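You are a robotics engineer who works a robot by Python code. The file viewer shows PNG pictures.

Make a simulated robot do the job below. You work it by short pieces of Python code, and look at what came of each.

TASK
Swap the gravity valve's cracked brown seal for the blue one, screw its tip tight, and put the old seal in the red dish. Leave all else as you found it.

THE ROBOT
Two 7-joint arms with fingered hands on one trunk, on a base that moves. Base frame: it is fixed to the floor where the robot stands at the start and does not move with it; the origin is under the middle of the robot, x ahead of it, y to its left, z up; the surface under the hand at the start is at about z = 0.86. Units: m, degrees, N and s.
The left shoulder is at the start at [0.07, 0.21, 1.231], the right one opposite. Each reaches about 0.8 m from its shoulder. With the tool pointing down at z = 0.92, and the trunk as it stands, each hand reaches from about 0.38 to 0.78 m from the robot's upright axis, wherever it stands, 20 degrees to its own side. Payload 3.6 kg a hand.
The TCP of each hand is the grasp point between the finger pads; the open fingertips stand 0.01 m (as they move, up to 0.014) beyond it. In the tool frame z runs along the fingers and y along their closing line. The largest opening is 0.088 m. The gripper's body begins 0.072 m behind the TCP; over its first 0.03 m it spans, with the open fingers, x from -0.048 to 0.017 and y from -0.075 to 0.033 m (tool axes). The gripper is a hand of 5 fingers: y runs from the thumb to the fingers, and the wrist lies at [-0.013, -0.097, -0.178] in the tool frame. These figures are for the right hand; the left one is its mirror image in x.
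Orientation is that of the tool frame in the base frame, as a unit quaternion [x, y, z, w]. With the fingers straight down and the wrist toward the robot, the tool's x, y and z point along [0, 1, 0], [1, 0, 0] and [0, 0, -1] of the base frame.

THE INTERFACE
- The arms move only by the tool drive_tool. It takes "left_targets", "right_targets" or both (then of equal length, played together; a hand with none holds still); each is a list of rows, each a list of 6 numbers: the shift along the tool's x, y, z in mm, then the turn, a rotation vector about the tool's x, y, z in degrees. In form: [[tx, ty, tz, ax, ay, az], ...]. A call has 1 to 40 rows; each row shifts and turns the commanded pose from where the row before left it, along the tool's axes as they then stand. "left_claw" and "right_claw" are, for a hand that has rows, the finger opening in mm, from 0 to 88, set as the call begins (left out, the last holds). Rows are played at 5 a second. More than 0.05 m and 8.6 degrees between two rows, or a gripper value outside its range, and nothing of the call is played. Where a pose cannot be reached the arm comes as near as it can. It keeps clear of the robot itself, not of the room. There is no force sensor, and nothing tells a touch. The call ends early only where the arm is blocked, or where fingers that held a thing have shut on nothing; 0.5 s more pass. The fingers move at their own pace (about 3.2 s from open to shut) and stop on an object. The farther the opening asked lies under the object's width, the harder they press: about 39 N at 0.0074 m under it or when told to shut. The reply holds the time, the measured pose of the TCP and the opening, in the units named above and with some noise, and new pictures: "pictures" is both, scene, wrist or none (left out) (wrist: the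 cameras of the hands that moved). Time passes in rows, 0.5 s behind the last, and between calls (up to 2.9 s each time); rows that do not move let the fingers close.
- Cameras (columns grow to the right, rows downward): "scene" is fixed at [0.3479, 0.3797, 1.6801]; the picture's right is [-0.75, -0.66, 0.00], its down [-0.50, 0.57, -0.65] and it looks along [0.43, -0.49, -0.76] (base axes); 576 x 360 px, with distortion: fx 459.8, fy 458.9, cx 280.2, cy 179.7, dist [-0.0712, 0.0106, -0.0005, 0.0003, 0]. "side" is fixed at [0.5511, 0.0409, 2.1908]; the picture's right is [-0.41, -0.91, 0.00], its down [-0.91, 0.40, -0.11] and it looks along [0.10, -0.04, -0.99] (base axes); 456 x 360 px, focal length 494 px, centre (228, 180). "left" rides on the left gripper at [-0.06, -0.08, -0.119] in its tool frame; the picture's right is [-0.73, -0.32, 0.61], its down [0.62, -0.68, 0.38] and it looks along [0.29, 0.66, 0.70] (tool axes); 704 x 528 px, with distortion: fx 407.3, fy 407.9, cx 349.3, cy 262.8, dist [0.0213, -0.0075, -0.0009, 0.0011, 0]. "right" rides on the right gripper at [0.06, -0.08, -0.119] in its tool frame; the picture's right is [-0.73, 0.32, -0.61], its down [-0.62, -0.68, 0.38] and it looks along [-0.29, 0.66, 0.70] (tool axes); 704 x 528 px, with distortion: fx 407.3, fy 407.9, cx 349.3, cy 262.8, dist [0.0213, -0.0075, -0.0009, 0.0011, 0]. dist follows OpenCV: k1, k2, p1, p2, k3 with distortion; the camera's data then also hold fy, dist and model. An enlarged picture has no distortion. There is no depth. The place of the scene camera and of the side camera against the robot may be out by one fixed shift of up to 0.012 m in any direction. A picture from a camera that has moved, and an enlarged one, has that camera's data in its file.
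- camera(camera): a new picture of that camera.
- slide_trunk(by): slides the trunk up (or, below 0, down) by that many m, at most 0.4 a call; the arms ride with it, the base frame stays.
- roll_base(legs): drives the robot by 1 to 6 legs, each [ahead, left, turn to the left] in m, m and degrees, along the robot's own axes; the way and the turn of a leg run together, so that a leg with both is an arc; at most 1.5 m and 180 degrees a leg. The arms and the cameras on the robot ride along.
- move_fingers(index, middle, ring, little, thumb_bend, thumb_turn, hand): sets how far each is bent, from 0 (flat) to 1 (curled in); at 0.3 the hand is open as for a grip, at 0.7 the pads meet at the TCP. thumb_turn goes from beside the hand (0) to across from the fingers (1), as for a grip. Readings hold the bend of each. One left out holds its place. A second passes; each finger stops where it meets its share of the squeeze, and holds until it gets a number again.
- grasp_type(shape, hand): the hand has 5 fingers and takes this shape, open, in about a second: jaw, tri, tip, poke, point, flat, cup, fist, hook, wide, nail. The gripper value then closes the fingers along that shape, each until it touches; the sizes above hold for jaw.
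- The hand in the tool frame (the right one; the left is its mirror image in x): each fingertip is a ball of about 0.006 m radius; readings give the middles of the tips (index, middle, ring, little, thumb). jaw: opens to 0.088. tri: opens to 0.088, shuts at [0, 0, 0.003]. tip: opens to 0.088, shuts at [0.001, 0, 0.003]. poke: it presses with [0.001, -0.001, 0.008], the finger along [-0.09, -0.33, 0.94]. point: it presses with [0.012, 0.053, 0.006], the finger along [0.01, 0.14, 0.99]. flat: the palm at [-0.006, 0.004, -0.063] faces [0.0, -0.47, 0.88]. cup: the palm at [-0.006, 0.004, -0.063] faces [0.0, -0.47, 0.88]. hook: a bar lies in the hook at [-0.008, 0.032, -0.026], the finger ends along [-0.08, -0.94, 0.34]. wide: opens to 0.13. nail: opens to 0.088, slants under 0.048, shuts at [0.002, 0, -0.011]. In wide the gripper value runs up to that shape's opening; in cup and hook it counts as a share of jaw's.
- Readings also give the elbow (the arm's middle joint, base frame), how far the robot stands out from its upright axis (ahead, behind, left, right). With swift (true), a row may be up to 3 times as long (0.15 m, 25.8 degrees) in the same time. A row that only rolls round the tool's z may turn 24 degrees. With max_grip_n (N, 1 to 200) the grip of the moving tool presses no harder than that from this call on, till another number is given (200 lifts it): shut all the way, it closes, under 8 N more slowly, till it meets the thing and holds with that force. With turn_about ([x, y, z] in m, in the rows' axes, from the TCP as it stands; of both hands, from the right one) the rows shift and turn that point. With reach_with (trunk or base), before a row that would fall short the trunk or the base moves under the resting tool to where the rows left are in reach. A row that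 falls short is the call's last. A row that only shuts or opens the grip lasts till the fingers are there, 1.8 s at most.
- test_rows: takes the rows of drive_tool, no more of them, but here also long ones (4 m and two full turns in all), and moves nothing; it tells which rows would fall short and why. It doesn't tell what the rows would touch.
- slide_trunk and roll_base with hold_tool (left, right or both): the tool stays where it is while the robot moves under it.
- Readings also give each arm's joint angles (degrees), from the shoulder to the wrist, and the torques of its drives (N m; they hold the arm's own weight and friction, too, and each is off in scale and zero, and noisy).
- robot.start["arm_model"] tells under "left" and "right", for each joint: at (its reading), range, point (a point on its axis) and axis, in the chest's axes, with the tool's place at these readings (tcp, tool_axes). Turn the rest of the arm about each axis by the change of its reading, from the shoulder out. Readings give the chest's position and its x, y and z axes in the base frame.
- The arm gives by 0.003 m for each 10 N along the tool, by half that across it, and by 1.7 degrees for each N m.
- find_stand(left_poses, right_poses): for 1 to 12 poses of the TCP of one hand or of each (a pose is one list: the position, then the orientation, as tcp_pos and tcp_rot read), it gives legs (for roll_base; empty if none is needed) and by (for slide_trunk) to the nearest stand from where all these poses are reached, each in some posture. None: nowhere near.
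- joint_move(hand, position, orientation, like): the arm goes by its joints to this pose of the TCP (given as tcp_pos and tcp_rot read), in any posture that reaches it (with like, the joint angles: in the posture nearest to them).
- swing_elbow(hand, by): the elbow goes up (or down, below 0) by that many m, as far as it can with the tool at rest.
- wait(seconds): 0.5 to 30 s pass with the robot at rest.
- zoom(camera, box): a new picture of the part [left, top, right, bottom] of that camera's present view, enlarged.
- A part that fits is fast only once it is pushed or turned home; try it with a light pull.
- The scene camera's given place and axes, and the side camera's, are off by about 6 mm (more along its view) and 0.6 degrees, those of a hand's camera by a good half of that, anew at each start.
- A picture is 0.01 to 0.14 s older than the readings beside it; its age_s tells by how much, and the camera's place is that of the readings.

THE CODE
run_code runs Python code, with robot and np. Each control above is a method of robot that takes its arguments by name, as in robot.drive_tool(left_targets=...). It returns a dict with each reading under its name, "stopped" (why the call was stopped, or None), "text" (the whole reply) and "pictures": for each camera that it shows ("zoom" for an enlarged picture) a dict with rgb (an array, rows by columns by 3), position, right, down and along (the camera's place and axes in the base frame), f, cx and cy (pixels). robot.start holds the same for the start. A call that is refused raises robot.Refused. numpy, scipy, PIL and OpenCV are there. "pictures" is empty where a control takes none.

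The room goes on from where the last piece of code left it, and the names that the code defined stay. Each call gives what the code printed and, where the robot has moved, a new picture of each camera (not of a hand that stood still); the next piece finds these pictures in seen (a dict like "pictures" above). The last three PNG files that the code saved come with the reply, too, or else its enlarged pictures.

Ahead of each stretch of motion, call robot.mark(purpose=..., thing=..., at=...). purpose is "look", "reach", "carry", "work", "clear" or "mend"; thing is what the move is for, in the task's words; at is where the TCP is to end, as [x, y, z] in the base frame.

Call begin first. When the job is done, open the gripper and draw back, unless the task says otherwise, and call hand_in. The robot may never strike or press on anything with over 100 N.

Request:
begin()

```text
The code runs in /workdir/runs/start0.
time: 0.0
left_tcp_pos: [0.5308, 0.2029, 1.1602]
left_tcp_rot: [0.707, 0.707, -0.001, -0.001]
left_opening: 0.0877
left_shape: jaw
left_bend: [0.3, 0.3, 0.3, 0.3, 0.3, 0.97]
left_fingertips: [[-0.0048, 0.0493, 0.002], [0.0095, 0.0501, 0.003], [0.0232, 0.0498, -0.0006], [0.0357, 0.0479, -0.0158], [-0.0002, -0.0502, 0.0017]]
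left_joint angles: [104.0, 55.7, -86.6, 113.5, 71.7, -80.9, 58.9]
left_joint torques: [10.4, -0.95, 6.12, -0.58, -0.52, 0.25, 0.02]
left_elbow: [0.2624, 0.4475, 1.28]
right_tcp_pos: [0.5195, -0.228, 1.1709]
right_tcp_rot: [0.707, 0.707, 0.0, -0.001]
right_opening: 0.0879
right_shape: jaw
right_bend: [0.3, 0.3, 0.3, 0.3, 0.3, 0.97]
right_fingertips: [[0.0049, 0.0493, 0.0025], [-0.0095, 0.0503, 0.0025], [-0.0229, 0.0502, 0.0], [-0.0352, 0.0478, -0.0158], [-0.0005, -0.05, 0.0007]]
right_joint angles: [-25.1, 137.9, 29.2, 114.9, 94.4, -44.9, 59.7]
right_joint torques: [9.2, 4.83, 4.35, -2.99, -0.36, 0.3, 0.05]
right_elbow: [0.191, -0.404, 1.4339]
trunk travel left (down, up): [-0.767, 0.173]
robot x, y, heading: [-0.0028, 0.0005, 0.1]
stands out: [0.595, 0.267, 0.513, 0.483]
chest position: [0.0042, -0.0002, 1.231]
chest axes: [[1.0, 0.0, -0.0026], [0.0, 1.0, -0.0001], [0.0026, 0.0001, 1.0]]
at 0 s; pictures: scene, right, left, side
```

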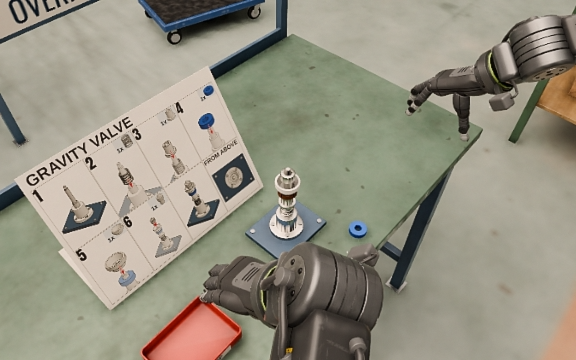

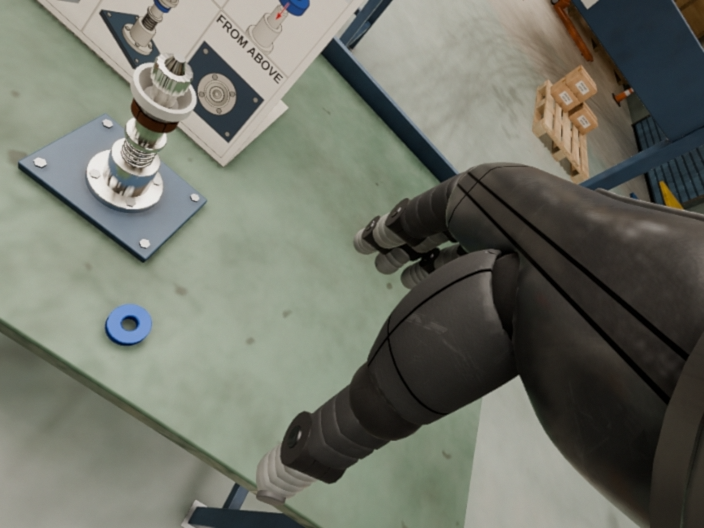

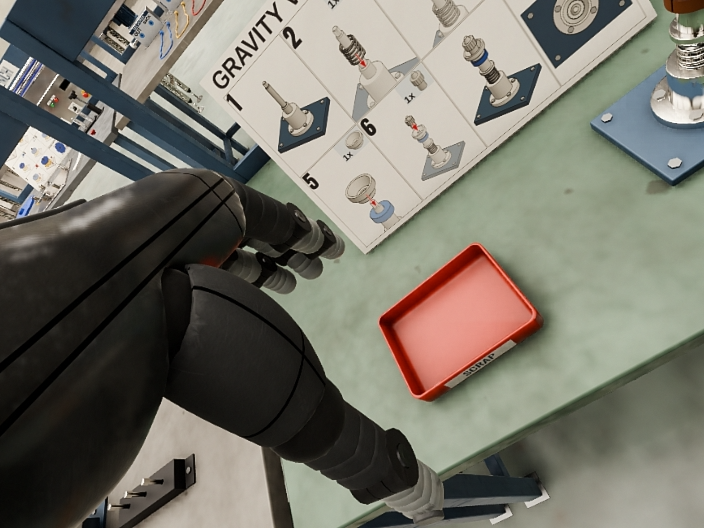

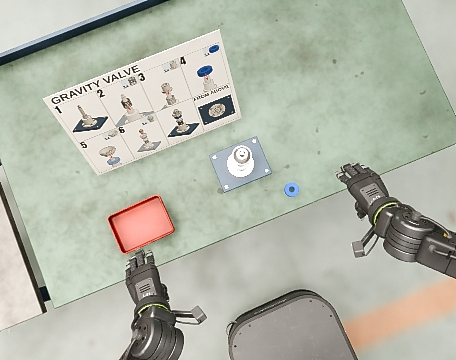

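```python
from PIL import Image
import json
def save(p,name): Image.fromarray(np.asarray(p['rgb']).astype(np.uint8)).save(name)
r=robot.zoom(camera='scene',box=[10,60,270,310]); z1=r['pictures']['zoom']; save(z1,'card.png')
r=robot.zoom(camera='scene',box=[240,155,340,265]); z2=r['pictures']['zoom']; save(z2,'valve_scene.png')
r=robot.zoom(camera='right',box=[60,35,240,225]); z3=r['pictures']['zoom']; save(z3,'valve_right.png')
for z in (z1,z2,z3): print({k:(v if k!='rgb' else v.shape) for k,v in z.items()})
print(robot.start.keys())
print(json.dumps(robot.start['arm_model'],default=str))
```

```text
{'position': array([0.3479, 0.3797, 1.6801]), 'right': array([-0.7529, -0.6581,  0.    ]), 'down': array([-0.4988,  0.5706, -0.6523]), 'along': array([ 0.4293, -0.4912, -0.7579]), 'f': 638.1, 'cx': 429.1, 'cy': 171.3, 'age_s': 0.117, 'rgb': (358, 576, 3)}
{'position': array([0.3479, 0.3797, 1.6801]), 'right': array([-0.7529, -0.6581,  0.    ]), 'down': array([-0.4988,  0.5706, -0.6523]), 'along': array([ 0.4293, -0.4912, -0.7579]), 'f': 1490.3, 'cx': 256.0, 'cy': 80.1, 'age_s': 0.117, 'rgb': (358, 576, 3)}
{'position': array([ 0.4397, -0.167 ,  1.2906]), 'right': array([ 0.3234, -0.7261,  0.6067]), 'down': array([-0.6817, -0.6235, -0.3829]), 'along': array([ 0.6563, -0.2897, -0.6966]), 'f': 1135.0, 'cx': 903.7, 'cy': 628.7, 'age_s': 0.12, 'rgb': (525, 704, 3)}
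dict_keys(['stopped', 'text', 'time', 'left_tcp_pos', 'left_tcp_rot', 'left_opening', 'left_shape', 'left_bend', 'left_fingertips', 'left_joint angles', 'left_joint torques', 'left_elbow', 'right_tcp_pos', 'right_tcp_rot', 'right_opening', 'right_shape', 'right_bend', 'right_fingertips', 'right_joint angles', 'right_joint torques', 'right_elbow', 'trunk travel left (down, up)', 'robot x, y, heading', 'stands out', 'chest position', 'chest axes', 'pictures', 'arm_model'])
{"left": {"at": [104.01, 55.68, -86.56, 113.52, 71.73, -80.94, 58.9], "range": [[-66.0, 170.0], [-23.0, 147.0], [-147.0, 147.0], [2.0, 144.0], [-164.0, 164.0], [-81.0, 81.0], [-172.0, 172.0]], "point": [[0.0668, 0.1423, 0.0003], [0.0668, 0.2102, 0.0003], [0.1171, 0.2862, 0.013], [0.2573, 0.4472, 0.0502], [0.3277, 0.3839, 0.074], [0.427, 0.2164, 0.1103], [0.4603, 0.2164, 0.0665]], "axis": [[0.0, -1.0, -0.0001], [-0.2447, -0.0001, 0.9696], [-0.5467, -0.8259, -0.138], [0.2923, -0.0337, -0.9557], [-0.5013, 0.8457, -0.1832], [-0.6817, -0.5164, -0.5183], [-0.6051, -0.0001, 0.7961]], "slides": [false, false, false, false, false, false, false], "tcp": [0.5246, 0.2038, -0.0671], "tool_axes": [[0.0, 1.0, 0.0002], [1.0, 0.0, 0.0042], [0.0042, 0.0002, -1.0]]}, "right": {"at": [-25.09, 137.92, 29.19, 114.87, 94.37, -44.94, 59.72], "range": [[-66.0, 170.0], [-23.0, 147.0], [-147.0, 147.0], [2.0, 144.0], [-164.0, 164.0], [-81.0, 81.0], [-172.0, 172.0]], "point": [[0.0668, -0.1425, 0.0003], [0.0668, -0.2104, 0.0003], [0.0956, -0.2721, 0.0622], [0.1898, -0.4055, 0.2046], [0.2758, -0.3619, 0.1891], [0.4167, -0.241, 0.1202], [0.45, -0.241, 0.0764]], "axis": [[0.0, -1.0, -0.0001], [-0.9067, 0.0, 0.4217], [0.313, -0.6703, 0.6729], [-0.1954, 0.6479, 0.7362], [0.7116, 0.6102, -0.3481], [0.6877, -0.5039, 0.5226], [0.6051, 0.0002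, -0.7962]], "slides": [false, false, false, false, false, false, false], "tcp": [0.5143, -0.2284, -0.0573], "tool_axes": [[-0.0004, 1.0, -0.0001], [1.0, 0.0004, 0.0041], [0.0041, -0.0001, -1.0]]}}
at 0 s; pictures: card.png, valve_scene.png, valve_right.png
```

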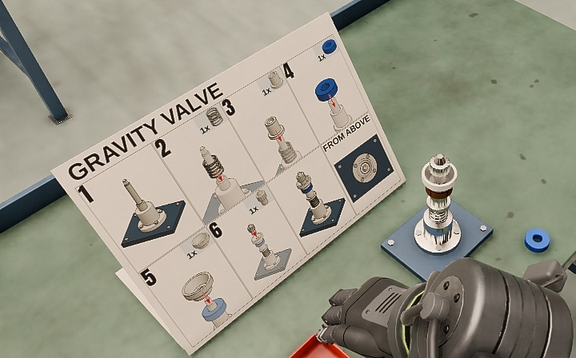

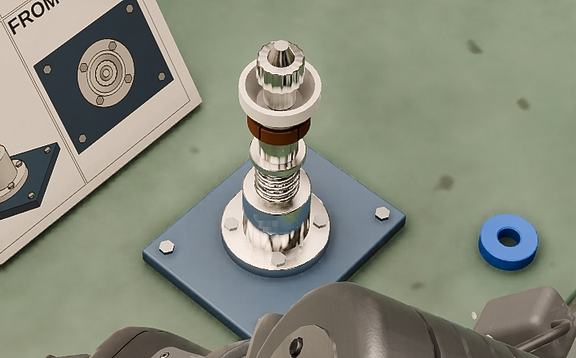

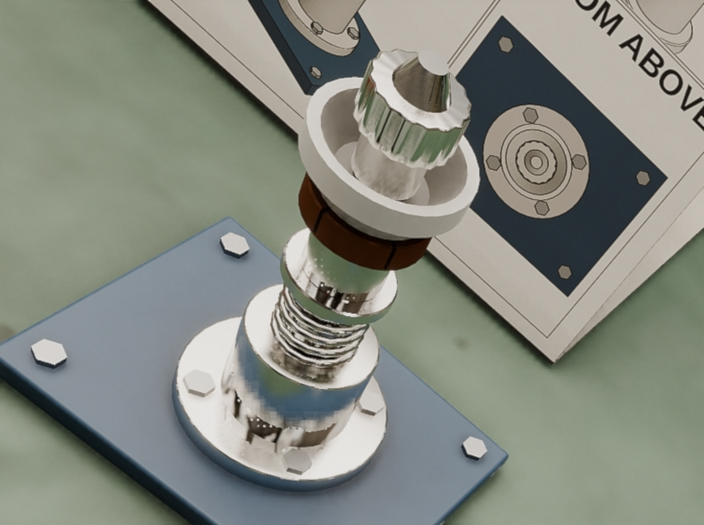

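```python
r=robot.zoom(camera='left',box=[220,0,420,170]); save(r['pictures']['zoom'],'a.png')
r=robot.zoom(camera='left',box=[300,90,490,250]); save(r['pictures']['zoom'],'b.png')
r=robot.zoom(camera='left',box=[380,20,550,150]); save(r['pictures']['zoom'],'c.png')
```

```text
at 0 s; pictures: a.png, b.png, c.png
```

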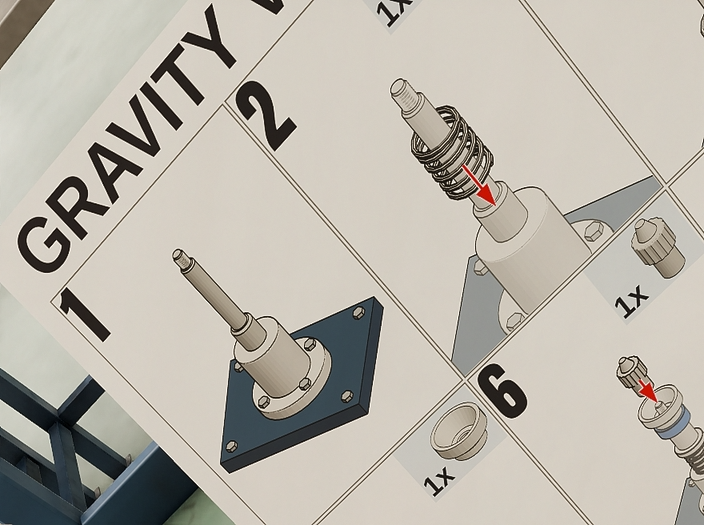

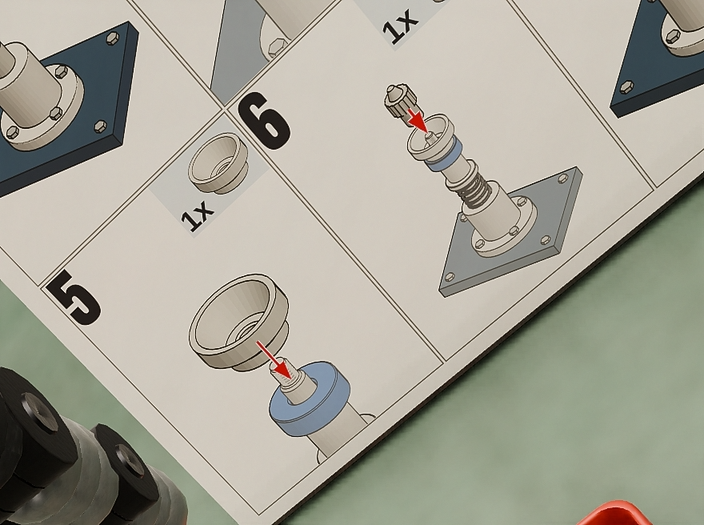

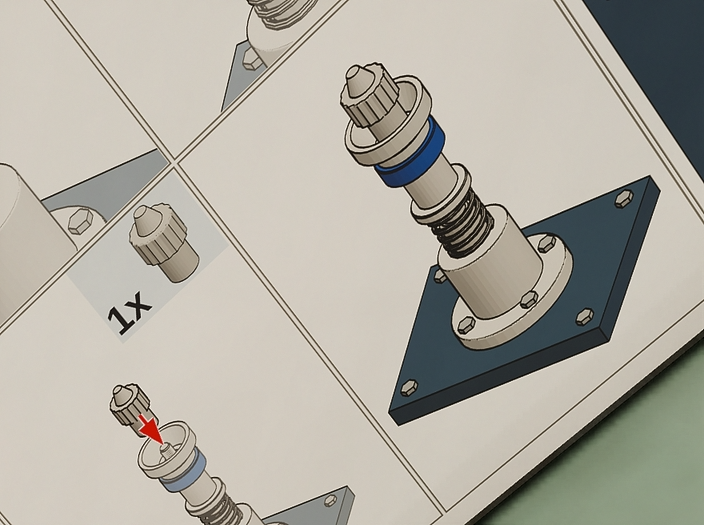

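```python
r=robot.zoom(camera='scene',box=[130,80,240,190]); save(r['pictures']['zoom'],'a.png')
r=robot.zoom(camera='side',box=[200,125,310,210]); zs=r['pictures']['zoom']; save(zs,'b.png')
r=robot.zoom(camera='side',box=[140,35,240,125]); save(r['pictures']['zoom'],'c.png')
print({k:(v if k!='rgb' else v.shape) for k,v in zs.items()})
print({k:(v if k!='rgb' else v.shape) for k,v in robot.start['pictures']['right'].items()})
```

```text
{'position': array([0.5511, 0.0409, 2.1908]), 'right': array([-0.4068, -0.9135,  0.    ]), 'down': array([-0.9084,  0.4045, -0.1056]), 'along': array([ 0.0965, -0.043 , -0.9944]), 'f': 2050.1, 'cx': 116.1, 'cy': 231.8, 'age_s': 0.086, 'rgb': (360, 456, 3)}
{'position': array([ 0.4397, -0.167 ,  1.2906]), 'right': array([ 0.3234, -0.7261,  0.6067]), 'down': array([-0.6817, -0.6235, -0.3829]), 'along': array([ 0.6563, -0.2897, -0.6966]), 'f': 407.3, 'cx': 349.3, 'cy': 262.8, 'fy': 407.9, 'dist': array([ 0.0213, -0.0075, -0.0009,  0.0011,  0.    ]), 'model': 'radial', 'age_s': 0.12, 'rgb': (528, 704, 3)}
at 0 s; pictures: a.png, b.png, c.png
```

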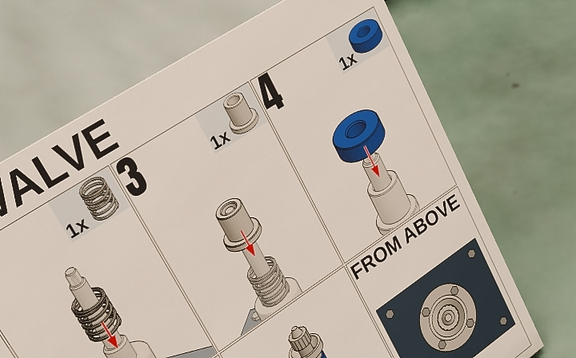

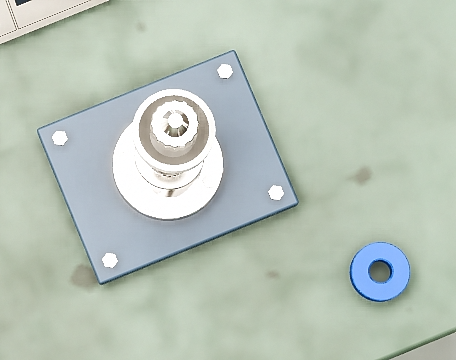

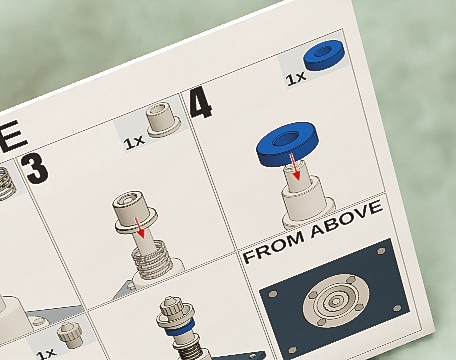

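```python
import cv2
from scipy.spatial.transform import Rotation as Rot
def ray(p,u,v):
    if 'dist' in p:
        K=np.array([[p['f'],0,p['cx']],[0,p.get('fy',p['f']),p['cy']],[0,0,1]])
        x,y=cv2.undistortPoints(np.array([[[u,v]]],float),K,np.array(p['dist'],float))[0,0]
    else: x,y=(u-p['cx'])/p['f'],(v-p['cy'])/p['f']
    d=np.array(p['right'])*x+np.array(p['down'])*y+np.array(p['along']); return np.array(p['position']),d/np.linalg.norm(d)
def proj(p,X):
    X=np.atleast_2d(X)-p['position']; c=np.stack([X@p['right'],X@p['down'],X@p['along']],1)
    if 'dist' in p:
        K=np.array([[p['f'],0,p['cx']],[0,p.get('fy',p['f']),p['cy']],[0,0,1]])
        return cv2.projectPoints(c,np.zeros(3),np.zeros(3),K,np.array(p['dist'],float))[0][:,0]
    return np.stack([p['cx']+p['f']*c[:,0]/c[:,2],p['cy']+p['f']*c[:,1]/c[:,2]],1)
def tri(*rs):
    A=np.zeros((3,3));b=np.zeros(3)
    for o,d in rs:
        M=np.eye(3)-np.outer(d,d);A+=M;b+=M@o
    X=np.linalg.solve(A,b)
    return X,[round(float(np.linalg.norm(np.cross(X-o,d))),4) for o,d in rs]
def onz(p,u,v,z):
    o,d=ray(p,u,v); return o+d*(z-o[2])/d[2]
np.set_printoptions(precision=4,suppress=True,linewidth=160)
pts={'tiptop':((281,45),(433,62),(175.5,120)),
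 'boltA(+x,+y)':((167,245),(234,243),(59.5,138)),
 'bolt(-x,-y)':((382,212),None,(276,192)),
 'blue':((509,237),None,(380,270.5))}
print('tiptop',tri(ray(z2,281,45),ray(z3,433,62),ray(zs,175.5,120)))
for n,p,L in (('scene',z2,[(167,245),(382,212),(509,237)]),('right',z3,[(234,243),(49,351),(474,446)]),('side',zs,[(59.5,138),(225,71),(276,192),(110,260),(380,270.5)])):
    for uv in L: print(n,uv,onz(p,*uv,0.872))
r=robot.zoom(camera='right',box=[10,100,220,360]); z4=r['pictures']['zoom']; save(z4,'a.png')
r=robot.zoom(camera='right',box=[110,45,215,145]); z5=r['pictures']['zoom']; save(z5,'b.png')
r=robot.zoom(camera='scene',box=[255,160,320,220]); z6=r['pictures']['zoom']; save(z6,'c.png')
```

```text
tiptop (array([ 0.7105, -0.063 ,  1.0492]), [0.0044, 0.0034, 0.0047])
scene (167, 245) [0.7559 0.0012 0.872 ]
scene (382, 212) [ 0.6664 -0.1121  0.872 ]
scene (509, 237) [ 0.5913 -0.151   0.872 ]
right (234, 243) [ 0.7554 -0.0082  0.872 ]
right (49, 351) [ 0.6686 -0.0052  0.872 ]
right (474, 446) [ 0.7513 -0.1256  0.872 ]
side (59.5, 138) [ 0.7501 -0.0075  0.872 ]
side (225, 71) [ 0.7465 -0.1239  0.872 ]
side (276, 192) [ 0.6606 -0.1214  0.872 ]
side (110, 260) [ 0.6639 -0.0051  0.872 ]
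side (380, 270.5) [ 0.5868 -0.1615  0.872 ]
at 0 s; pictures: a.png, b.png, c.png
```

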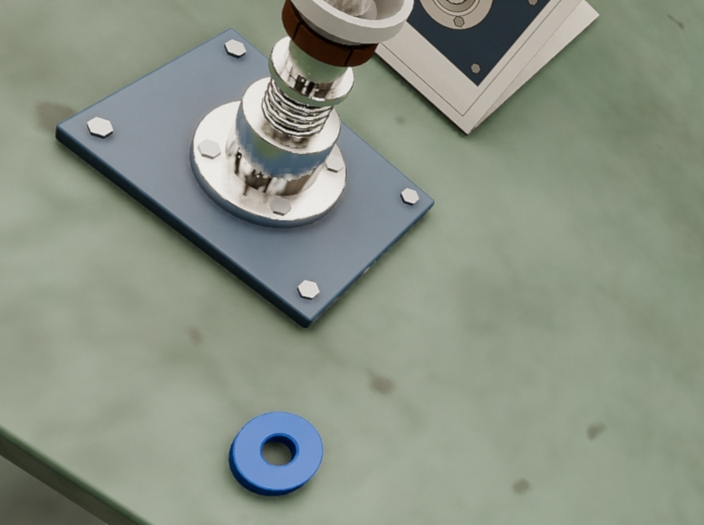

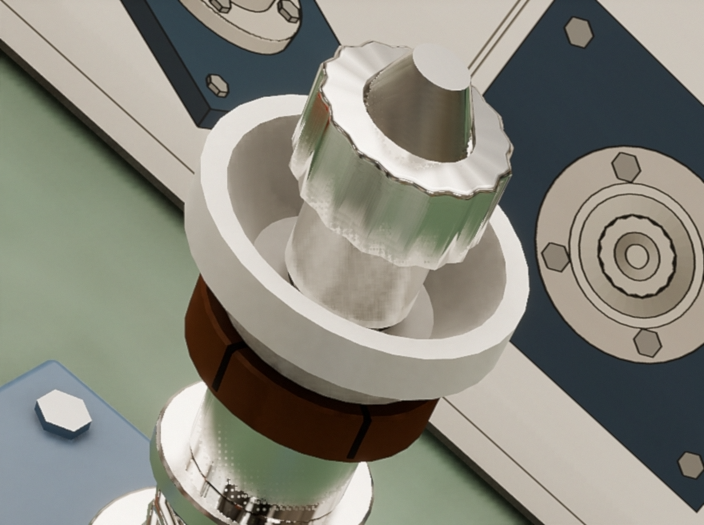

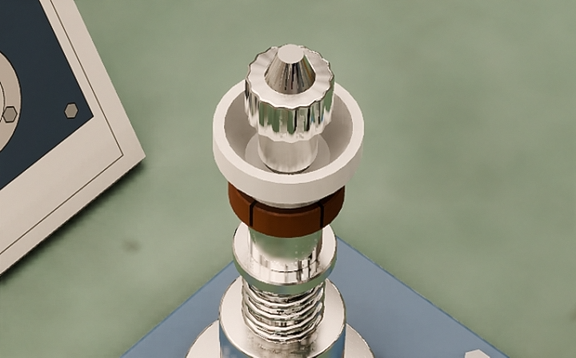

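```python
r=robot.zoom(camera='left',box=[560,0,704,195]); z7=r['pictures']['zoom']; save(z7,'a.png')
r=robot.zoom(camera='left',box=[340,220,570,410]); z8=r['pictures']['zoom']; save(z8,'b.png')
r=robot.zoom(camera='side',box=[85,155,205,265]); z9=r['pictures']['zoom']; save(z9,'c.png')
for z in (z4,z5,z6,z7,z8,z9): print({k:(v if k!='rgb' else v.shape) for k,v in z.items()})
```

```text
{'position': array([ 0.4397, -0.167 ,  1.2906]), 'right': array([ 0.3234, -0.7261,  0.6067]), 'down': array([-0.6817, -0.6235, -0.3829]), 'along': array([ 0.6563, -0.2897, -0.6966]), 'f': 826.4, 'cx': 722.4, 'cy': 328.0, 'age_s': 0.12, 'rgb': (525, 704, 3)}
{'position': array([ 0.4397, -0.167 ,  1.2906]), 'right': array([ 0.3234, -0.7261,  0.6067]), 'down': array([-0.6817, -0.6235, -0.3829]), 'along': array([ 0.6563, -0.2897, -0.6966]), 'f': 2157.8, 'cx': 1335.7, 'cy': 1142.9, 'age_s': 0.12, 'rgb': (525, 704, 3)}
{'position': array([0.3479, 0.3797, 1.6801]), 'right': array([-0.7529, -0.6581,  0.    ]), 'down': array([-0.4988,  0.5706, -0.6523]), 'along': array([ 0.4293, -0.4912, -0.7579]), 'f': 2736.1, 'cx': 244.5, 'cy': 117.5, 'age_s': 0.117, 'rgb': (358, 576, 3)}
{'position': array([0.4499, 0.1444, 1.2804]), 'right': array([-0.3238, -0.7254, -0.6075]), 'down': array([-0.6813,  0.6242, -0.3823]), 'along': array([ 0.6565,  0.2901, -0.6963]), 'f': 1111.6, 'cx': -267.9, 'cy': 706.2, 'age_s': 0.11, 'rgb': (525, 704, 3)}
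{'position': array([0.4499, 0.1444, 1.2804]), 'right': array([-0.3238, -0.7254, -0.6075]), 'down': array([-0.6813,  0.6242, -0.3823]), 'along': array([ 0.6565,  0.2901, -0.6963]), 'f': 1128.2, 'cx': 61.3, 'cy': 118.3, 'age_s': 0.11, 'rgb': (525, 704, 3)}
{'position': array([0.5511, 0.0409, 2.1908]), 'right': array([-0.4068, -0.9135,  0.    ]), 'down': array([-0.9084,  0.4045, -0.1056]), 'along': array([ 0.0965, -0.043 , -0.9944]), 'f': 1618.5, 'cx': 499.6, 'cy': 81.8, 'age_s': 0.086, 'rgb': (360, 456, 3)}
at 0 s; pictures: a.png, b.png, c.png
```

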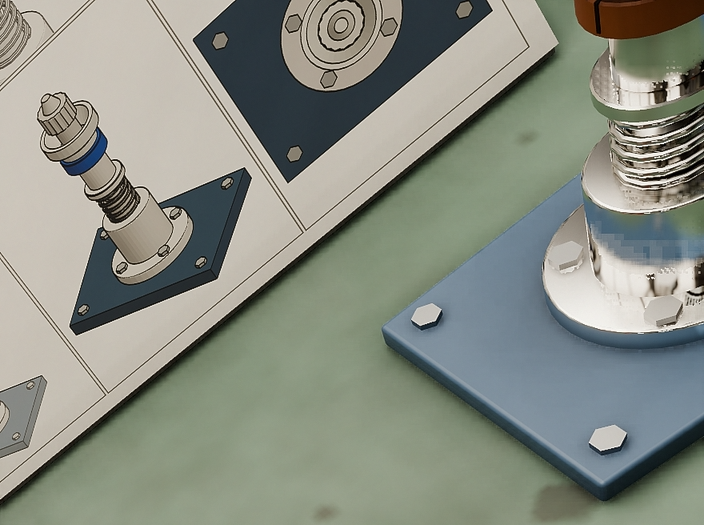

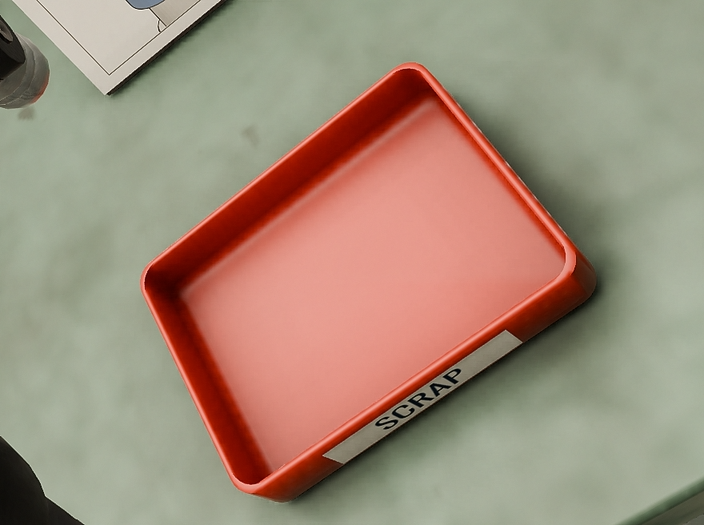

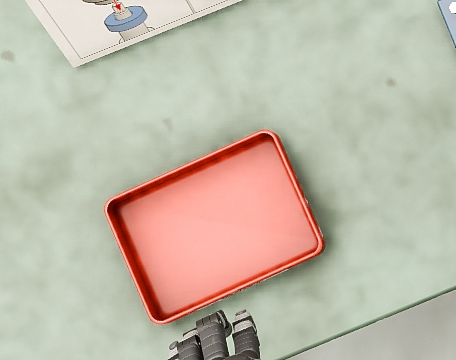

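```python
from scipy.optimize import least_squares
OBS=[]
def ob(cam,p,**k):
    for n,uv in k.items(): OBS.append((cam,p,n,np.array(uv,float)))
ob('scene',z2,A=(167,245),C=(382,212),blue=(509,236),card=(201,103),spot1=(446,183))
ob('scene',z6,top=(290.5,53))
ob('right',z3,A=(234.5,243),D=(49,351),B=(474.5,446),card=(555,362))
ob('right',z4,A=(234.5,47),D=(100,126),B=(410,195.5),C=(308.5,288.5),blue=(279,449),spot1=(381,383),spot2=(195,335))
ob('right',z5,top=(441.5,67))
ob('side',zs,A=(59.5,138),B=(225,71),C=(276,192),D=(110,260),blue=(380.5,270.5),top=(175.5,120),spot1=(362,176),spot2=(272,274))
ob('left',z7,A=(427,314.5),D=(607.5,437.5),card=(557,44),spot3=(325,513))
ob('left',z8,card2=(107,93),spot4=(250,134))
ob('side',z9,card2=(73,67),spot3=(391,82),spot4=(167,123))
CAMS=['scene','side','right','left']
CAL={c:np.zeros(6) for c in CAMS}
def corr(cam,p,cal=None):
    c=CAL[cam] if cal is None else cal
    R=np.stack([p['right'],p['down'],p['along']],1); U,_,Vt=np.linalg.svd(R); R=U@Vt
    q=dict(p); q['position']=np.array(p['position'])+R@c[:3]; R2=R@Rot.from_rotvec(c[3:]).as_matrix()
    q['right'],q['down'],q['along']=R2.T; return q
PT={}
def BA(extra=None,verbose=True):
    names=sorted({o[2] for o in OBS if sum(1 for q in OBS if q[2]==o[2])>1})
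    x0=[CAL[c] for c in CAMS]+[PT[n] if n in PT else tri(*[ray(o[1],*o[3]) for o in OBS if o[2]==n])[0] for n in names]
    x0=np.concatenate(x0)
    def f(x,det=False):
        cal={c:x[6*i:6*i+6] for i,c in enumerate(CAMS)}; P={n:x[24+3*i:27+3*i] for i,n in enumerate(names)}
        res=[];D=[]
        for cam,p,n,uv in OBS:
            if n not in P: continue
            q=corr(cam,p,cal[cam]); dist=(P[n]-q['position'])@q['along']
            e=(proj(q,P[n])[0]-uv)/p['f']*dist
            s=np.hypot(dist/p['f']*(3 if n.startswith(('spot','card')) else 1),0.0003)
            res+=list(e/s); D.append((cam,n,e*1000))
        for c in CAMS:
            sp,sr=((0.007,0.007,0.01),0.5) if c in('scene','side') else ((0.002,0.002,0.003),0.3)
            res+=list(cal[c][:3]/sp)+list(cal[c][3:]/np.radians(sr))
        zs_=[P[n][2] for n in 'ABCD']; res+=list((np.array(zs_)-np.mean(zs_))/0.0001)
        res+=list((np.mean([P[n][:2] for n in 'ABCD'],0)-P['top'][:2])/0.0003)
        sp=[P[n][2] for n in names if n.startswith('spot')]; res+=list((np.array(sp)-np.mean(sp))/0.0002)
        if extra: res+=list(extra(P))
        return (cal,P,D) if det else np.array(res)
    s=least_squares(f,x0,x_scale=0.001); cal,P,D=f(s.x,True); CAL.update(cal); PT.update(P)
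    cov=np.linalg.inv(s.jac.T@s.jac); sd=np.sqrt(np.diag(cov))
    print('cost',s.cost,len(s.fun)-len(x0))
    for i,c in enumerate(CAMS): print(c,cal[c][:3]*1000,np.degrees(cal[c][3:]),'sd',sd[6*i:6*i+3]*1000)
    for i,n in enumerate(names): print(n,P[n],sd[24+3*i:27+3*i]*1000)
    if verbose:
        for d in D:
            if np.linalg.norm(d[2])>0.8: print(d)
BA()
```

```text
cost 4.781262662996901 44
scene [ 5.5439 -2.2626  3.3112] [0.3652 0.5757 0.0466] sd [4.0719 4.1796 5.5779]
side [3.6537 1.4207 3.0341] [0.0892 0.0715 0.2018] sd [4.2154 4.3517 7.0564]
right [ 0.3324  0.8034 -1.3684] [-0.0476  0.0487 -0.1689] sd [1.7368 1.816  2.4462]
left [-1.1967  0.0191  2.9873] [-0.1586 -0.3538 -0.0038] sd [1.8122 1.7911 2.437 ]
A [ 0.747  -0.0126  0.8809] [3.2922 2.0488 4.4669]
B [ 0.7433 -0.1278  0.8809] [3.2738 2.177  4.4664]
C [ 0.658  -0.125   0.8809] [2.7944 2.0774 4.4663]
D [ 0.6618 -0.0098  0.8809] [2.7619 1.9576 4.4642]
blue [ 0.5844 -0.1651  0.8793] [2.5754 2.1844 4.9173]
card [ 0.8191 -0.1255  0.8696] [4.4055 2.5978 5.3618]
card2 [0.8323 0.2922 0.8696] [5.3079 3.8396 6.7781]
spot1 [ 0.6461 -0.1822  0.866 ] [3.0938 2.5717 5.2296]
spot2 [ 0.6116 -0.1024  0.866 ] [2.9116 2.2627 5.2312]
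spot3 [0.7142 0.0603 0.866 ] [3.6096 2.312  5.2309]
spot4 [0.7584 0.241  0.866 ] [4.093  3.2784 5.2307]
top [ 0.7026 -0.0688  1.0586] [2.9717 1.9493 3.1176]
('scene', 'card', array([ 0.6704, -1.8233]))
at 0 s; pictures: none, as the robot has not moved
```

```python
BA(extra=lambda P:[(P['spot1'][2]-0.86)/0.003],verbose=False)
def fitcirc(L,axis,z0,r0):
    def f(x): return [np.linalg.norm(onz(corr(c,p),*uv,x[0])[:2]-axis)-x[1] for c,p,U in L for uv in U]
    s=least_squares(f,[z0,r0],x_scale=0.001); return s.x,np.abs(s.fun).max()
ax=PT['top'][:2]; T=PT['top'][2]
circ={
'knurl_top':[('right',z5,[(323,92),(343,48),(375,42),(511,150),(497,186),(440,196),(380,171),(340,130)]),('scene',z6,[(246,78),(333,78),(290,108),(265,101),(315,101)])],
'knurl_bot':[('right',z5,[(292,165),(305,203),(335,233),(385,261),(425,268),(465,256)]),('scene',z6,[(290,141),(262,134),(320,133)])],
'cup_top_out':[('right',z5,[(200,170),(220,117),(280,95),(235,256),(320,331),(420,361),(490,346),(528,285),(515,230)]),('scene',z6,[(213,128),(364,128),(289,184),(240,169),(338,169)])],
'cup_top_in':[('right',z5,[(229,172),(280,117),(270,256),(350,322),(425,339),(485,316),(502,272)])],
'cup_rimbot':[('right',z5,[(184,215),(215,285),(300,367),(400,400),(470,387)]),('scene',z6,[(289,203),(240,188),(338,188)])],
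'seal_bot':[('right',z5,[(185,335),(215,390),(280,440),(350,460),(400,453)]),('scene',z6,[(287,236),(252,227),(322,227)])],
'seal_top':[('right',z5,[(205,285),(232,343),(295,387),(368,417),(420,410)]),('scene',z6,[(287,212),(253,204),(322,204)])],
'neck_bot':[('right',z5,[(286,262),(305,298),(345,322),(385,328),(415,305)]),('scene',z6,[(289,173),(265,164),(312,164)])],
'cup_floor':[('right',z5,[(254,247),(275,221),(433,325),(428,292)]),('scene',z6,[(246,157),(331,157)])],
'cone_base':[('right',z5,[(365,100),(385,140),(440,163),(472,145)])],
}
FC={}
for n,L in circ.items():
    x,e=fitcirc(L,ax,1.02,0.02); FC[n]=x; print(n,'z %.4f (top%+.1f) dia %.1f err %.1f'%(x[0],(x[0]-T)*1000,x[1]*2000,e*1000))
b=PT['blue']
for n,U in {'outer':[(233,445),(275,411),(323,452),(285,488),(250,476),(308,423)],'inner':[(261,448),(280,433),(298,450),(279,465)],'bot':[(229,458),(245,486),(275,495)]}.items():
    print(n,fitcirc([('right',z4,U)],b[:2],b[2],0.02))
q=corr('side',z9); q2=corr('left',z8)
for a,b_ in (((108,201),(143,277)),((274,130),(413,64)),((322,251),(575,261)),((157,323),(243,491))): print(tri(ray(q,*a),ray(q2,*b_)))
ps=robot.start['pictures']
print('card top',tri(ray(corr('scene',ps['scene']),208,66),ray(corr('side',ps['side']),219,29)),tri(ray(corr('scene',ps['scene']),15,178),ray(corr('side',ps['side']),42,97)))
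print('table edge',[onz(corr('side',ps['side']),*uv,0.862) for uv in ((53,306),(300,209),(455,146))])
```

```text
cost 5.279659145512076 45
scene [ 4.7741 -2.4406  1.8776] [0.3057 0.5591 0.058 ] sd [4.005  4.1796 5.4037]
side [ 3.4111  0.8577 -0.0168] [0.1046 0.0588 0.2086] sd [4.2139 4.3212 6.3756]
right [ 0.3543  1.2533 -0.478 ] [-0.0996  0.0482 -0.192 ] sd [1.7375 1.7596 2.2806]
left [-1.1929  0.408   3.8031] [-0.2208 -0.3677  0.0253] sd [1.8135 1.7497 2.2962]
A [ 0.7487 -0.0126  0.8775] [2.816  2.0535 2.9549]
B [ 0.745  -0.1284  0.8775] [2.8068 2.09   2.9553]
C [ 0.6593 -0.1255  0.8775] [2.4974 2.004  2.9548]
D [ 0.6631 -0.0098  0.8775] [2.4664 1.9614 2.954 ]
blue [ 0.5853 -0.1659  0.8758] [2.4116 2.0369 3.4354]
card [ 0.8213 -0.1261  0.8659] [3.8191 2.528  3.9517]
card2 [0.8345 0.294  0.8663] [4.8763 3.441  5.9458]
spot1 [ 0.6477 -0.1833  0.8615] [2.6972 2.3341 2.6064]
spot2 [ 0.6129 -0.1028  0.8615] [2.6121 2.2362 2.6187]
spot3 [0.7164 0.0606 0.8615] [2.9479 2.3096 2.6186]
spot4 [0.7608 0.2426 0.8615] [3.3212 2.828  2.6185]
top [ 0.704  -0.0691  1.0564] [2.5923 1.9337 2.1895]
knurl_top z 1.0458 (top-10.6) dia 26.7 err 0.4
knurl_bot z 1.0302 (top-26.2) dia 27.0 err 0.4
cup_top_out z 1.0224 (top-33.9) dia 48.1 err 0.5
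cup_top_in z 1.0228 (top-33.6) dia 39.9 err 0.9
cup_rimbot z 1.0128 (top-43.6) dia 47.6 err 1.0
seal_bot z 0.9906 (top-65.7) dia 38.9 err 0.4
seal_top z 1.0028 (top-53.6) dia 39.1 err 0.8
neck_bot z 1.0111 (top-45.3) dia 19.8 err 0.6
cup_floor z 1.0084 (top-48.0) dia 27.2 err 0.4
cone_base z 1.0457 (top-10.7) dia 15.1 err 0.2
outer (array([0.8762, 0.0183]), np.float64(0.0010074145301441455))
inner (array([0.8761, 0.0077]), np.float64(0.0002004228649377937))
bot (array([0.8652, 0.0188]), np.float64(0.000333251106172279))
(array([0.7173, 0.308 , 0.8887]), [0.0023, 0.0023])
(array([0.7158, 0.1634, 0.8906]), [0.0019, 0.0019])
(array([0.6106, 0.1641, 0.8977]), [0.0001, 0.0001])
(array([0.6118, 0.3077, 0.8933]), [0.0012, 0.0012])
card top (array([ 0.9721, -0.1309,  1.1257]), [0.0001, 0.0001]) (array([0.9901, 0.2887, 1.124 ]), [0.0007, 0.0007])
table edge [array([0.5643, 0.5349, 0.862 ]), array([ 0.5288, -0.1658,  0.862 ]), array([ 0.5109, -0.6236,  0.862 ])]
at 0 s; pictures: none, as the robot has not moved
```

```python
AM=robot.start['arm_model']
def fk(h,q):
    m=AM[h]; R=np.eye(3); t=np.zeros(3); pts=[]
    for i in range(7):
        a=np.array(m['axis'][i]); a/=np.linalg.norm(a); p=np.array(m['point'][i]); pts.append(R@p+t)
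        Ri=Rot.from_rotvec(a*np.radians(q[i]-m['at'][i])).as_matrix()
        t=t+R@(p-Ri@p); R=R@Ri
    return R@np.array(m['tcp'])+t, R@np.array(m['tool_axes']).T, np.array(pts)
R0=np.array([[0,1,0],[1,0,0],[0,0,-1.]])
def Ry(yaw): return Rot.from_euler('z',yaw,degrees=True).as_matrix()@R0
def ik(h,p,R,q0,w=0.02):
    rg=np.array(AM[h]['range']); mid=rg.mean(1); half=(rg[:,1]-rg[:,0])/2
    def f(q):
        P,Q,_=fk(h,q); return np.r_[(P-p)*100,Rot.from_matrix(Q@R.T).as_rotvec()*20,w*(q-q0)/57,0.03*((q-mid)/half)**6]
    s=least_squares(f,np.clip(q0,rg[:,0]+.1,rg[:,1]-.1),bounds=(rg[:,0],rg[:,1]),max_nfev=30); return s.x,np.linalg.norm(s.fun[:6])
import time; t0=time.time()
for bx,by,dz in [(0.12,0,0),(0.16,0,0.0),(0.16,0,0.1),(0.2,0,0.1),(0.2,-0.05,0.15)]:
    p=np.array([0.704-bx-0.004,-0.069-by,1.04-1.231-dz]); q,e=ik('right',p,Ry(0),np.array(AM['right']['at'])); out=[]
    for sg in(-1,1):
        qq=q.copy(); y=0
        while abs(y)<240:
            q2,e=ik('right',p,Ry(y+sg*15),qq)
            if e>0.05: break
            qq=q2; y+=sg*15
        out.append((y,qq.round()))
    print(bx,by,dz,q.round(),out,round(time.time()-t0))
def quat(R): return list(Rot.from_matrix(R).as_quat())
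for ys in ([-60,0,60,120],[-90,-30,30,90,150],[-90,-30,30,90,150,180]):
    print(ys,robot.find_stand(right_poses=[[0.704,-0.069,1.04]+quat(Ry(y)) for y in ys],left_poses=[[0.704,-0.069,1.0]+quat(Ry(-45)),[0.585,-0.166,0.872]+quat(Ry(-45)),[0.664,0.236,0.88]+quat(Ry(0))])['text'])
print(onz(corr('side',ps['side']),265,302,0.3))
```

```text
0.12 0 0 [-66. 147.  57. 106.  63. -51.  86.] [(0, array([-66., 147.,  57., 106.,  63., -51.,  86.])), (0, array([-66., 147.,  57., 106.,  63., -51.,  86.]))] 0
0.16 0 0.0 [-66. 147.  59. 112.  62. -57.  91.] [(0, array([-66., 147.,  59., 112.,  62., -57.,  91.])), (0, array([-66., 147.,  59., 112.,  62., -57.,  91.]))] 0
0.16 0 0.1 [-66. 147.  43. 115.  46. -41. 106.] [(0, array([-66., 147.,  43., 115.,  46., -41., 106.])), (0, array([-66., 147.,  43., 115.,  46., -41., 106.]))] 0
0.2 0 0.1 [-66. 147.  43. 121.  43. -46. 110.] [(0, array([-66., 147.,  43., 121.,  43., -46., 110.])), (0, array([-66., 147.,  43., 121.,  43., -46., 110.]))] 0
0.2 -0.05 0.15 [-66. 147.  40. 121.  37. -39. 116.] [(0, array([-66., 147.,  40., 121.,  37., -39., 116.])), (0, array([-66., 147.,  40., 121.,  37., -39., 116.]))] 1
[-60, 0, 60, 120] legs: [[0.225, 0.0, 0.0]]
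by: 0.0
[-90, -30, 30, 90, 150] legs: [[0.3, 0.0, 0.0]]
by: 0.0
[-90, -30, 30, 90, 150, 180] legs: [[0.3, 0.0, 0.0]]
by: 0.0
[0.2587 0.0154 0.3   ]
at 0 s; pictures: scene, side
```

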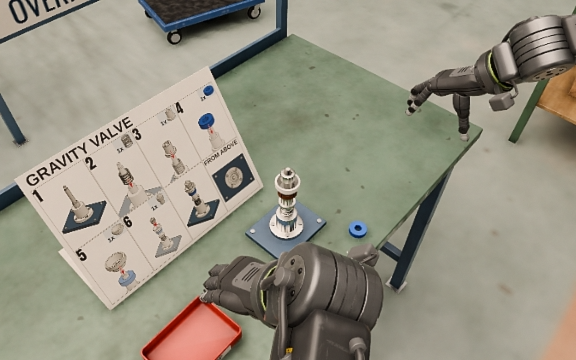

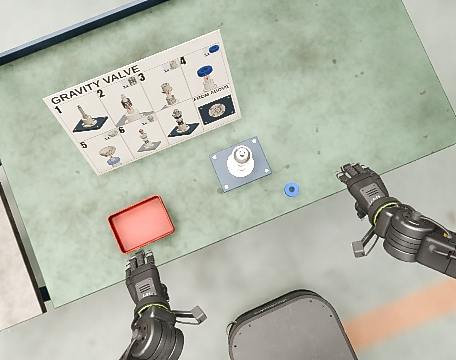

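```python
def margin(h,q):
    rg=np.array(AM[h]['range']); return np.minimum(q-rg[:,0],rg[:,1]-q).min()
qn=np.array([80,45,-70,90,60,-60,60.])
for bx,by,dz in [(0.12,0,0.1),(0.16,0,0.0),(0.16,0,0.1),(0.2,0,0.0),(0.2,0,0.1),(0.2,0,0.16),(0.2,-0.07,0.12),(0.24,0,0.12)]:
    p=np.array([0.704-bx-0.004,-0.069-by,1.04-1.231-dz]); q,e=ik('right',p,Ry(0),qn); out=[]
    for sg in(-1,1):
        qq=q.copy(); y=0
        while abs(y)<240:
            q2,e=ik('right',p,Ry(y+sg*15),qq)
            if e>0.05: break
            qq=q2; y+=sg*15
        out.append((y,qq.round()))
    print(bx,by,dz,q.round(),out)
    for P,y in (([0.704,-0.069,1.0],-45),([0.704,-0.069,1.08],-45),([0.585,-0.166,0.872],-45),([0.664,0.236,0.88],-20)):
        q,e=ik('left',np.array(P)-[bx+0.004,by,1.231+dz],Ry(y),qn); print('    L',P,q.round(),round(e,3))
```

```text
0.12 0 0.1 [ 79.  29. -96.  94.  43. -68.  77.] [(-75, array([ 102.,   -8., -141.,   63.,  103.,  -78.,  137.])), (120, array([  85.,   10., -112.,   36.,  143.,  -80., -105.]))]
    L [0.704, -0.069, 1.0] [ 70.  12. -88.  71.  59. -47.  21.] 0.0
    L [0.704, -0.069, 1.08] [ 77.  14. -85.  78.  64. -55.  23.] 0.0
    L [0.585, -0.166, 0.872] [ 54.  -2. -96.  67.  31. -44.  46.] 0.0
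    L [0.664, 0.236, 0.88] [ 53.  50. -88.  85.  42. -30.  39.] 0.0
0.16 0 0.0 [  99.   32. -104.  108.   57.  -72.   84.] [(-75, array([ 123.,   -7., -143.,   81.,  115.,  -78.,  138.])), (120, array([  98.,   23., -109.,   65.,  141.,  -76.,  -89.]))]
    L [0.704, -0.069, 1.0] [ 80.  18. -87.  90.  62. -57.  33.] 0.0
    L [0.704, -0.069, 1.08] [ 92.  18. -88.  91.  73. -60.  33.] 0.001
    L [0.585, -0.166, 0.872] [ 65.   3. -97.  92.  34. -59.  57.] 0.0
    L [0.664, 0.236, 0.88] [ 59.  63. -84. 109.  44. -43.  42.] 0.0
0.16 0 0.1 [ 78.  32. -96. 104.  40. -73.  83.] [(-90, array([ 106.,  -10., -146.,   67.,  115.,  -80.,  150.])), (135, array([  89.,   13., -118.,   49.,  146.,  -80., -112.]))]
    L [0.704, -0.069, 1.0] [ 69.  16. -90.  83.  52. -49.  32.] 0.0
    L [0.704, -0.069, 1.08] [ 78.  18. -88.  89.  60. -56.  33.] 0.0
    L [0.585, -0.166, 0.872] [ 52.   1. -98.  77.  24. -49.  53.] 0.0
    L [0.664, 0.236, 0.88] [ 49.  55. -87.  95.  33. -32.  47.] 0.0
0.2 0 0.0 [ 105.   33. -109.  117.   58.  -73.   92.] [(-90, array([ 126.,  -10., -146.,   84.,  127.,  -79.,  150.])), (135, array([ 103.,   23., -116.,   72.,  146.,  -78., -100.]))]
    L [0.704, -0.069, 1.0] [ 81.  20. -89. 100.  58. -60.  42.] 0.0
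    L [0.704, -0.069, 1.08] [ 93.  21. -89. 101.  70. -62.  41.] 0.0
    L [0.585, -0.166, 0.872] [  65.    3. -101.   99.   30.  -64.   65.] 0.0
    L [0.664, 0.236, 0.88] [ 55.  68. -84. 118.  38. -44.  48.] 0.0
0.2 0 0.1 [  86.   33. -107.  113.   40.  -73.   94.] [(-90, array([ 110.,   -9., -144.,   80.,  115.,  -77.,  158.])), (150, array([  94.,   14., -124.,   61.,  146.,  -80., -121.]))]
    L [0.704, -0.069, 1.0] [ 66.  19. -88.  94.  45. -55.  38.] 0.0
    L [0.704, -0.069, 1.08] [ 79.  20. -90.  99.  55. -58.  42.] 0.0
    L [0.585, -0.166, 0.872] [ 49.   2. -98.  84.  18. -54.  57.] 0.0
    L [0.664, 0.236, 0.88] [ 45.  60. -86. 103.  24. -34.  54.] 0.0
0.2 0 0.16 [  72.   32. -102.  108.   30.  -72.   91.] [(-105, array([  98.,  -11., -146.,   65.,  119.,  -80.,  165.])), (150, array([  85.,   11., -122.,   53.,  142.,  -79., -124.]))]
    L [0.704, -0.069, 1.0] [ 61.  17. -91.  87.  40. -48.  37.] 0.0
    L [0.704, -0.069, 1.08] [ 69.  19. -89.  96.  48. -56.  39.] 0.0
    L [0.585, -0.166, 0.872] [ 43.  -1. -99.  71.  13. -45.  57.] 0.0
    L [0.664, 0.236, 0.88] [ 38.  53. -83.  92.  18. -28.  55.] 0.0
0.2 -0.07 0.12 [  85.   19. -109.  104.   41.  -74.  100.] [(-90, array([ 104.,  -21., -146.,   64.,  121.,  -81.,  156.])), (150, array([  89.,    3., -122.,   50.,  147.,  -80., -118.]))]
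    L [0.704, -0.069, 1.0] [ 63.  30. -88.  99.  46. -50.  33.] 0.001
    L [0.704, -0.069, 1.08] [ 72.  32. -86. 106.  54. -57.  34.] 0.001
    L [0.585, -0.166, 0.872] [ 47.  14. -98.  92.  15. -51.  56.] 0.0
    L [0.664, 0.236, 0.88] [ 44.  64. -88.  95.  32. -22.  45.] 0.0
0.24 0 0.12 [  84.   34. -110.  120.   35.  -76.  101.] [(-105, array([ 109.,  -10., -146.,   82.,  124.,  -77.,  171.])), (180, array([ 100.,    4., -139.,   67.,  150.,  -81., -144.]))]
    L [0.704, -0.069, 1.0] [ 64.  20. -92. 101.  38. -56.  46.] 0.001
    L [0.704, -0.069, 1.08] [ 76.  22. -92. 107.  49. -60.  49.] 0.0
    L [0.585, -0.166, 0.872] [  45.    2. -101.   86.   12.  -57.   62.] 0.0
    L [0.664, 0.236, 0.88] [ 38.  62. -85. 107.  14. -34.  62.] 0.0
at 0 s; pictures: none, as the robot has not moved
```

```python
ST=dict(robot.start)
def pose(h,s=None):
    s=s or ST; return np.array(s[h+'_tcp_pos']),Rot.from_quat(s[h+'_tcp_rot']).as_matrix()
def rows_of(start,poses):
    out=[];p,R=start
    for p2,R2 in poses:
        out.append([float(v) for v in np.r_[R.T@(np.array(p2)-p)*1000,np.degrees(Rot.from_matrix(R.T@R2).as_rotvec())]]); p,R=np.array(p2),R2
    return out
off=np.array([0.2,0,0.1]); V=np.array([0.704,-0.069,1.04])
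print(robot.test_rows(right_targets=rows_of(pose('right'),[(V-off+[0,0,.1],Ry(-60)),(V-off,Ry(-60))]+[(V-off,Ry(y)) for y in range(-30,121,30)]))['text'])
print(robot.test_rows(left_targets=rows_of(pose('left'),[(V-off+[0,0,.1],Ry(-45)),(V-off-[0,0,.04],Ry(-45)),(np.array([0.585,-0.166,0.872])-off,Ry(-45))]))['text'])
qa=np.array(AM['right']['at']); qb,e=ik('right',V+[0,0,.12]-off-[0.004,0,1.231],Ry(0),qn); print(qb.round(),e)
for s in np.linspace(0,1,9):
    P,R,pts=fk('right',qa+(qb-qa)*s); print(P+off+[0,0,1.231],R[:,2],pts[3]+off+[0,0,1.231])
print('leg',onz(corr('scene',ps['scene']),395,288,0))
```

```text
right hand would fall short: row 1, 2, 3, 4, 5, 6, 7, 8 (row 1: joint 2, 6 at its end (1 is at the shoulder); short by 0.098 m and 29.0 degrees; another posture of the arm reaches the last pose; with reach_with the robot looks for a place from which the rows are in reach)
right fingertips at the last pose, as now bent (base frame): [[0.475, -0.03, 0.938], [0.487, -0.022, 0.937], [0.499, -0.015, 0.94], [0.511, -0.01, 0.956], [0.529, -0.113, 0.939]]
every row is in reach
left fingertips at the last pose, as now bent (base frame): [[0.416, -0.203, 0.771], [0.426, -0.194, 0.77], [0.436, -0.184, 0.773], [0.444, -0.173, 0.789], [0.349, -0.13, 0.772]]
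[ 108.   33. -109.  117.   61.  -73.   91.] 0.0009769870183933033
[ 0.7143 -0.2284  1.2737] [ 0.0041 -0.0001 -1.    ] [ 0.3898 -0.4055  1.5356]
[ 0.6974 -0.3476  1.2873] [ 0.0831  0.0936 -0.9921] [ 0.3211 -0.4587  1.5055]
[ 0.6722 -0.4086  1.2566] [ 0.1294  0.2444 -0.961 ] [ 0.2795 -0.4962  1.4457]
[ 0.6665 -0.4032  1.2049] [ 0.1313  0.4119 -0.9017] [ 0.2762 -0.5153  1.3748]
[ 0.6807 -0.342   1.1626] [ 0.0735  0.542  -0.8372] [ 0.3111 -0.5149  1.3148]
[ 0.6974 -0.2496  1.1448] [-0.0306  0.5833 -0.8117] [ 0.3726 -0.4958  1.2837]
[ 0.7018 -0.1567  1.1453] [-0.1237  0.5031 -0.8553] [ 0.4419 -0.4607  1.291 ]
[ 0.6969 -0.091   1.1507] [-0.1289  0.2986 -0.9457] [ 0.499  -0.4129  1.3351]
[ 0.7   -0.069  1.16 ] [-0.  0. -1.] [ 0.5279 -0.3564  1.4048]
leg [ 0.5604 -0.6047  0.    ]
at 0 s; pictures: scene, side
```

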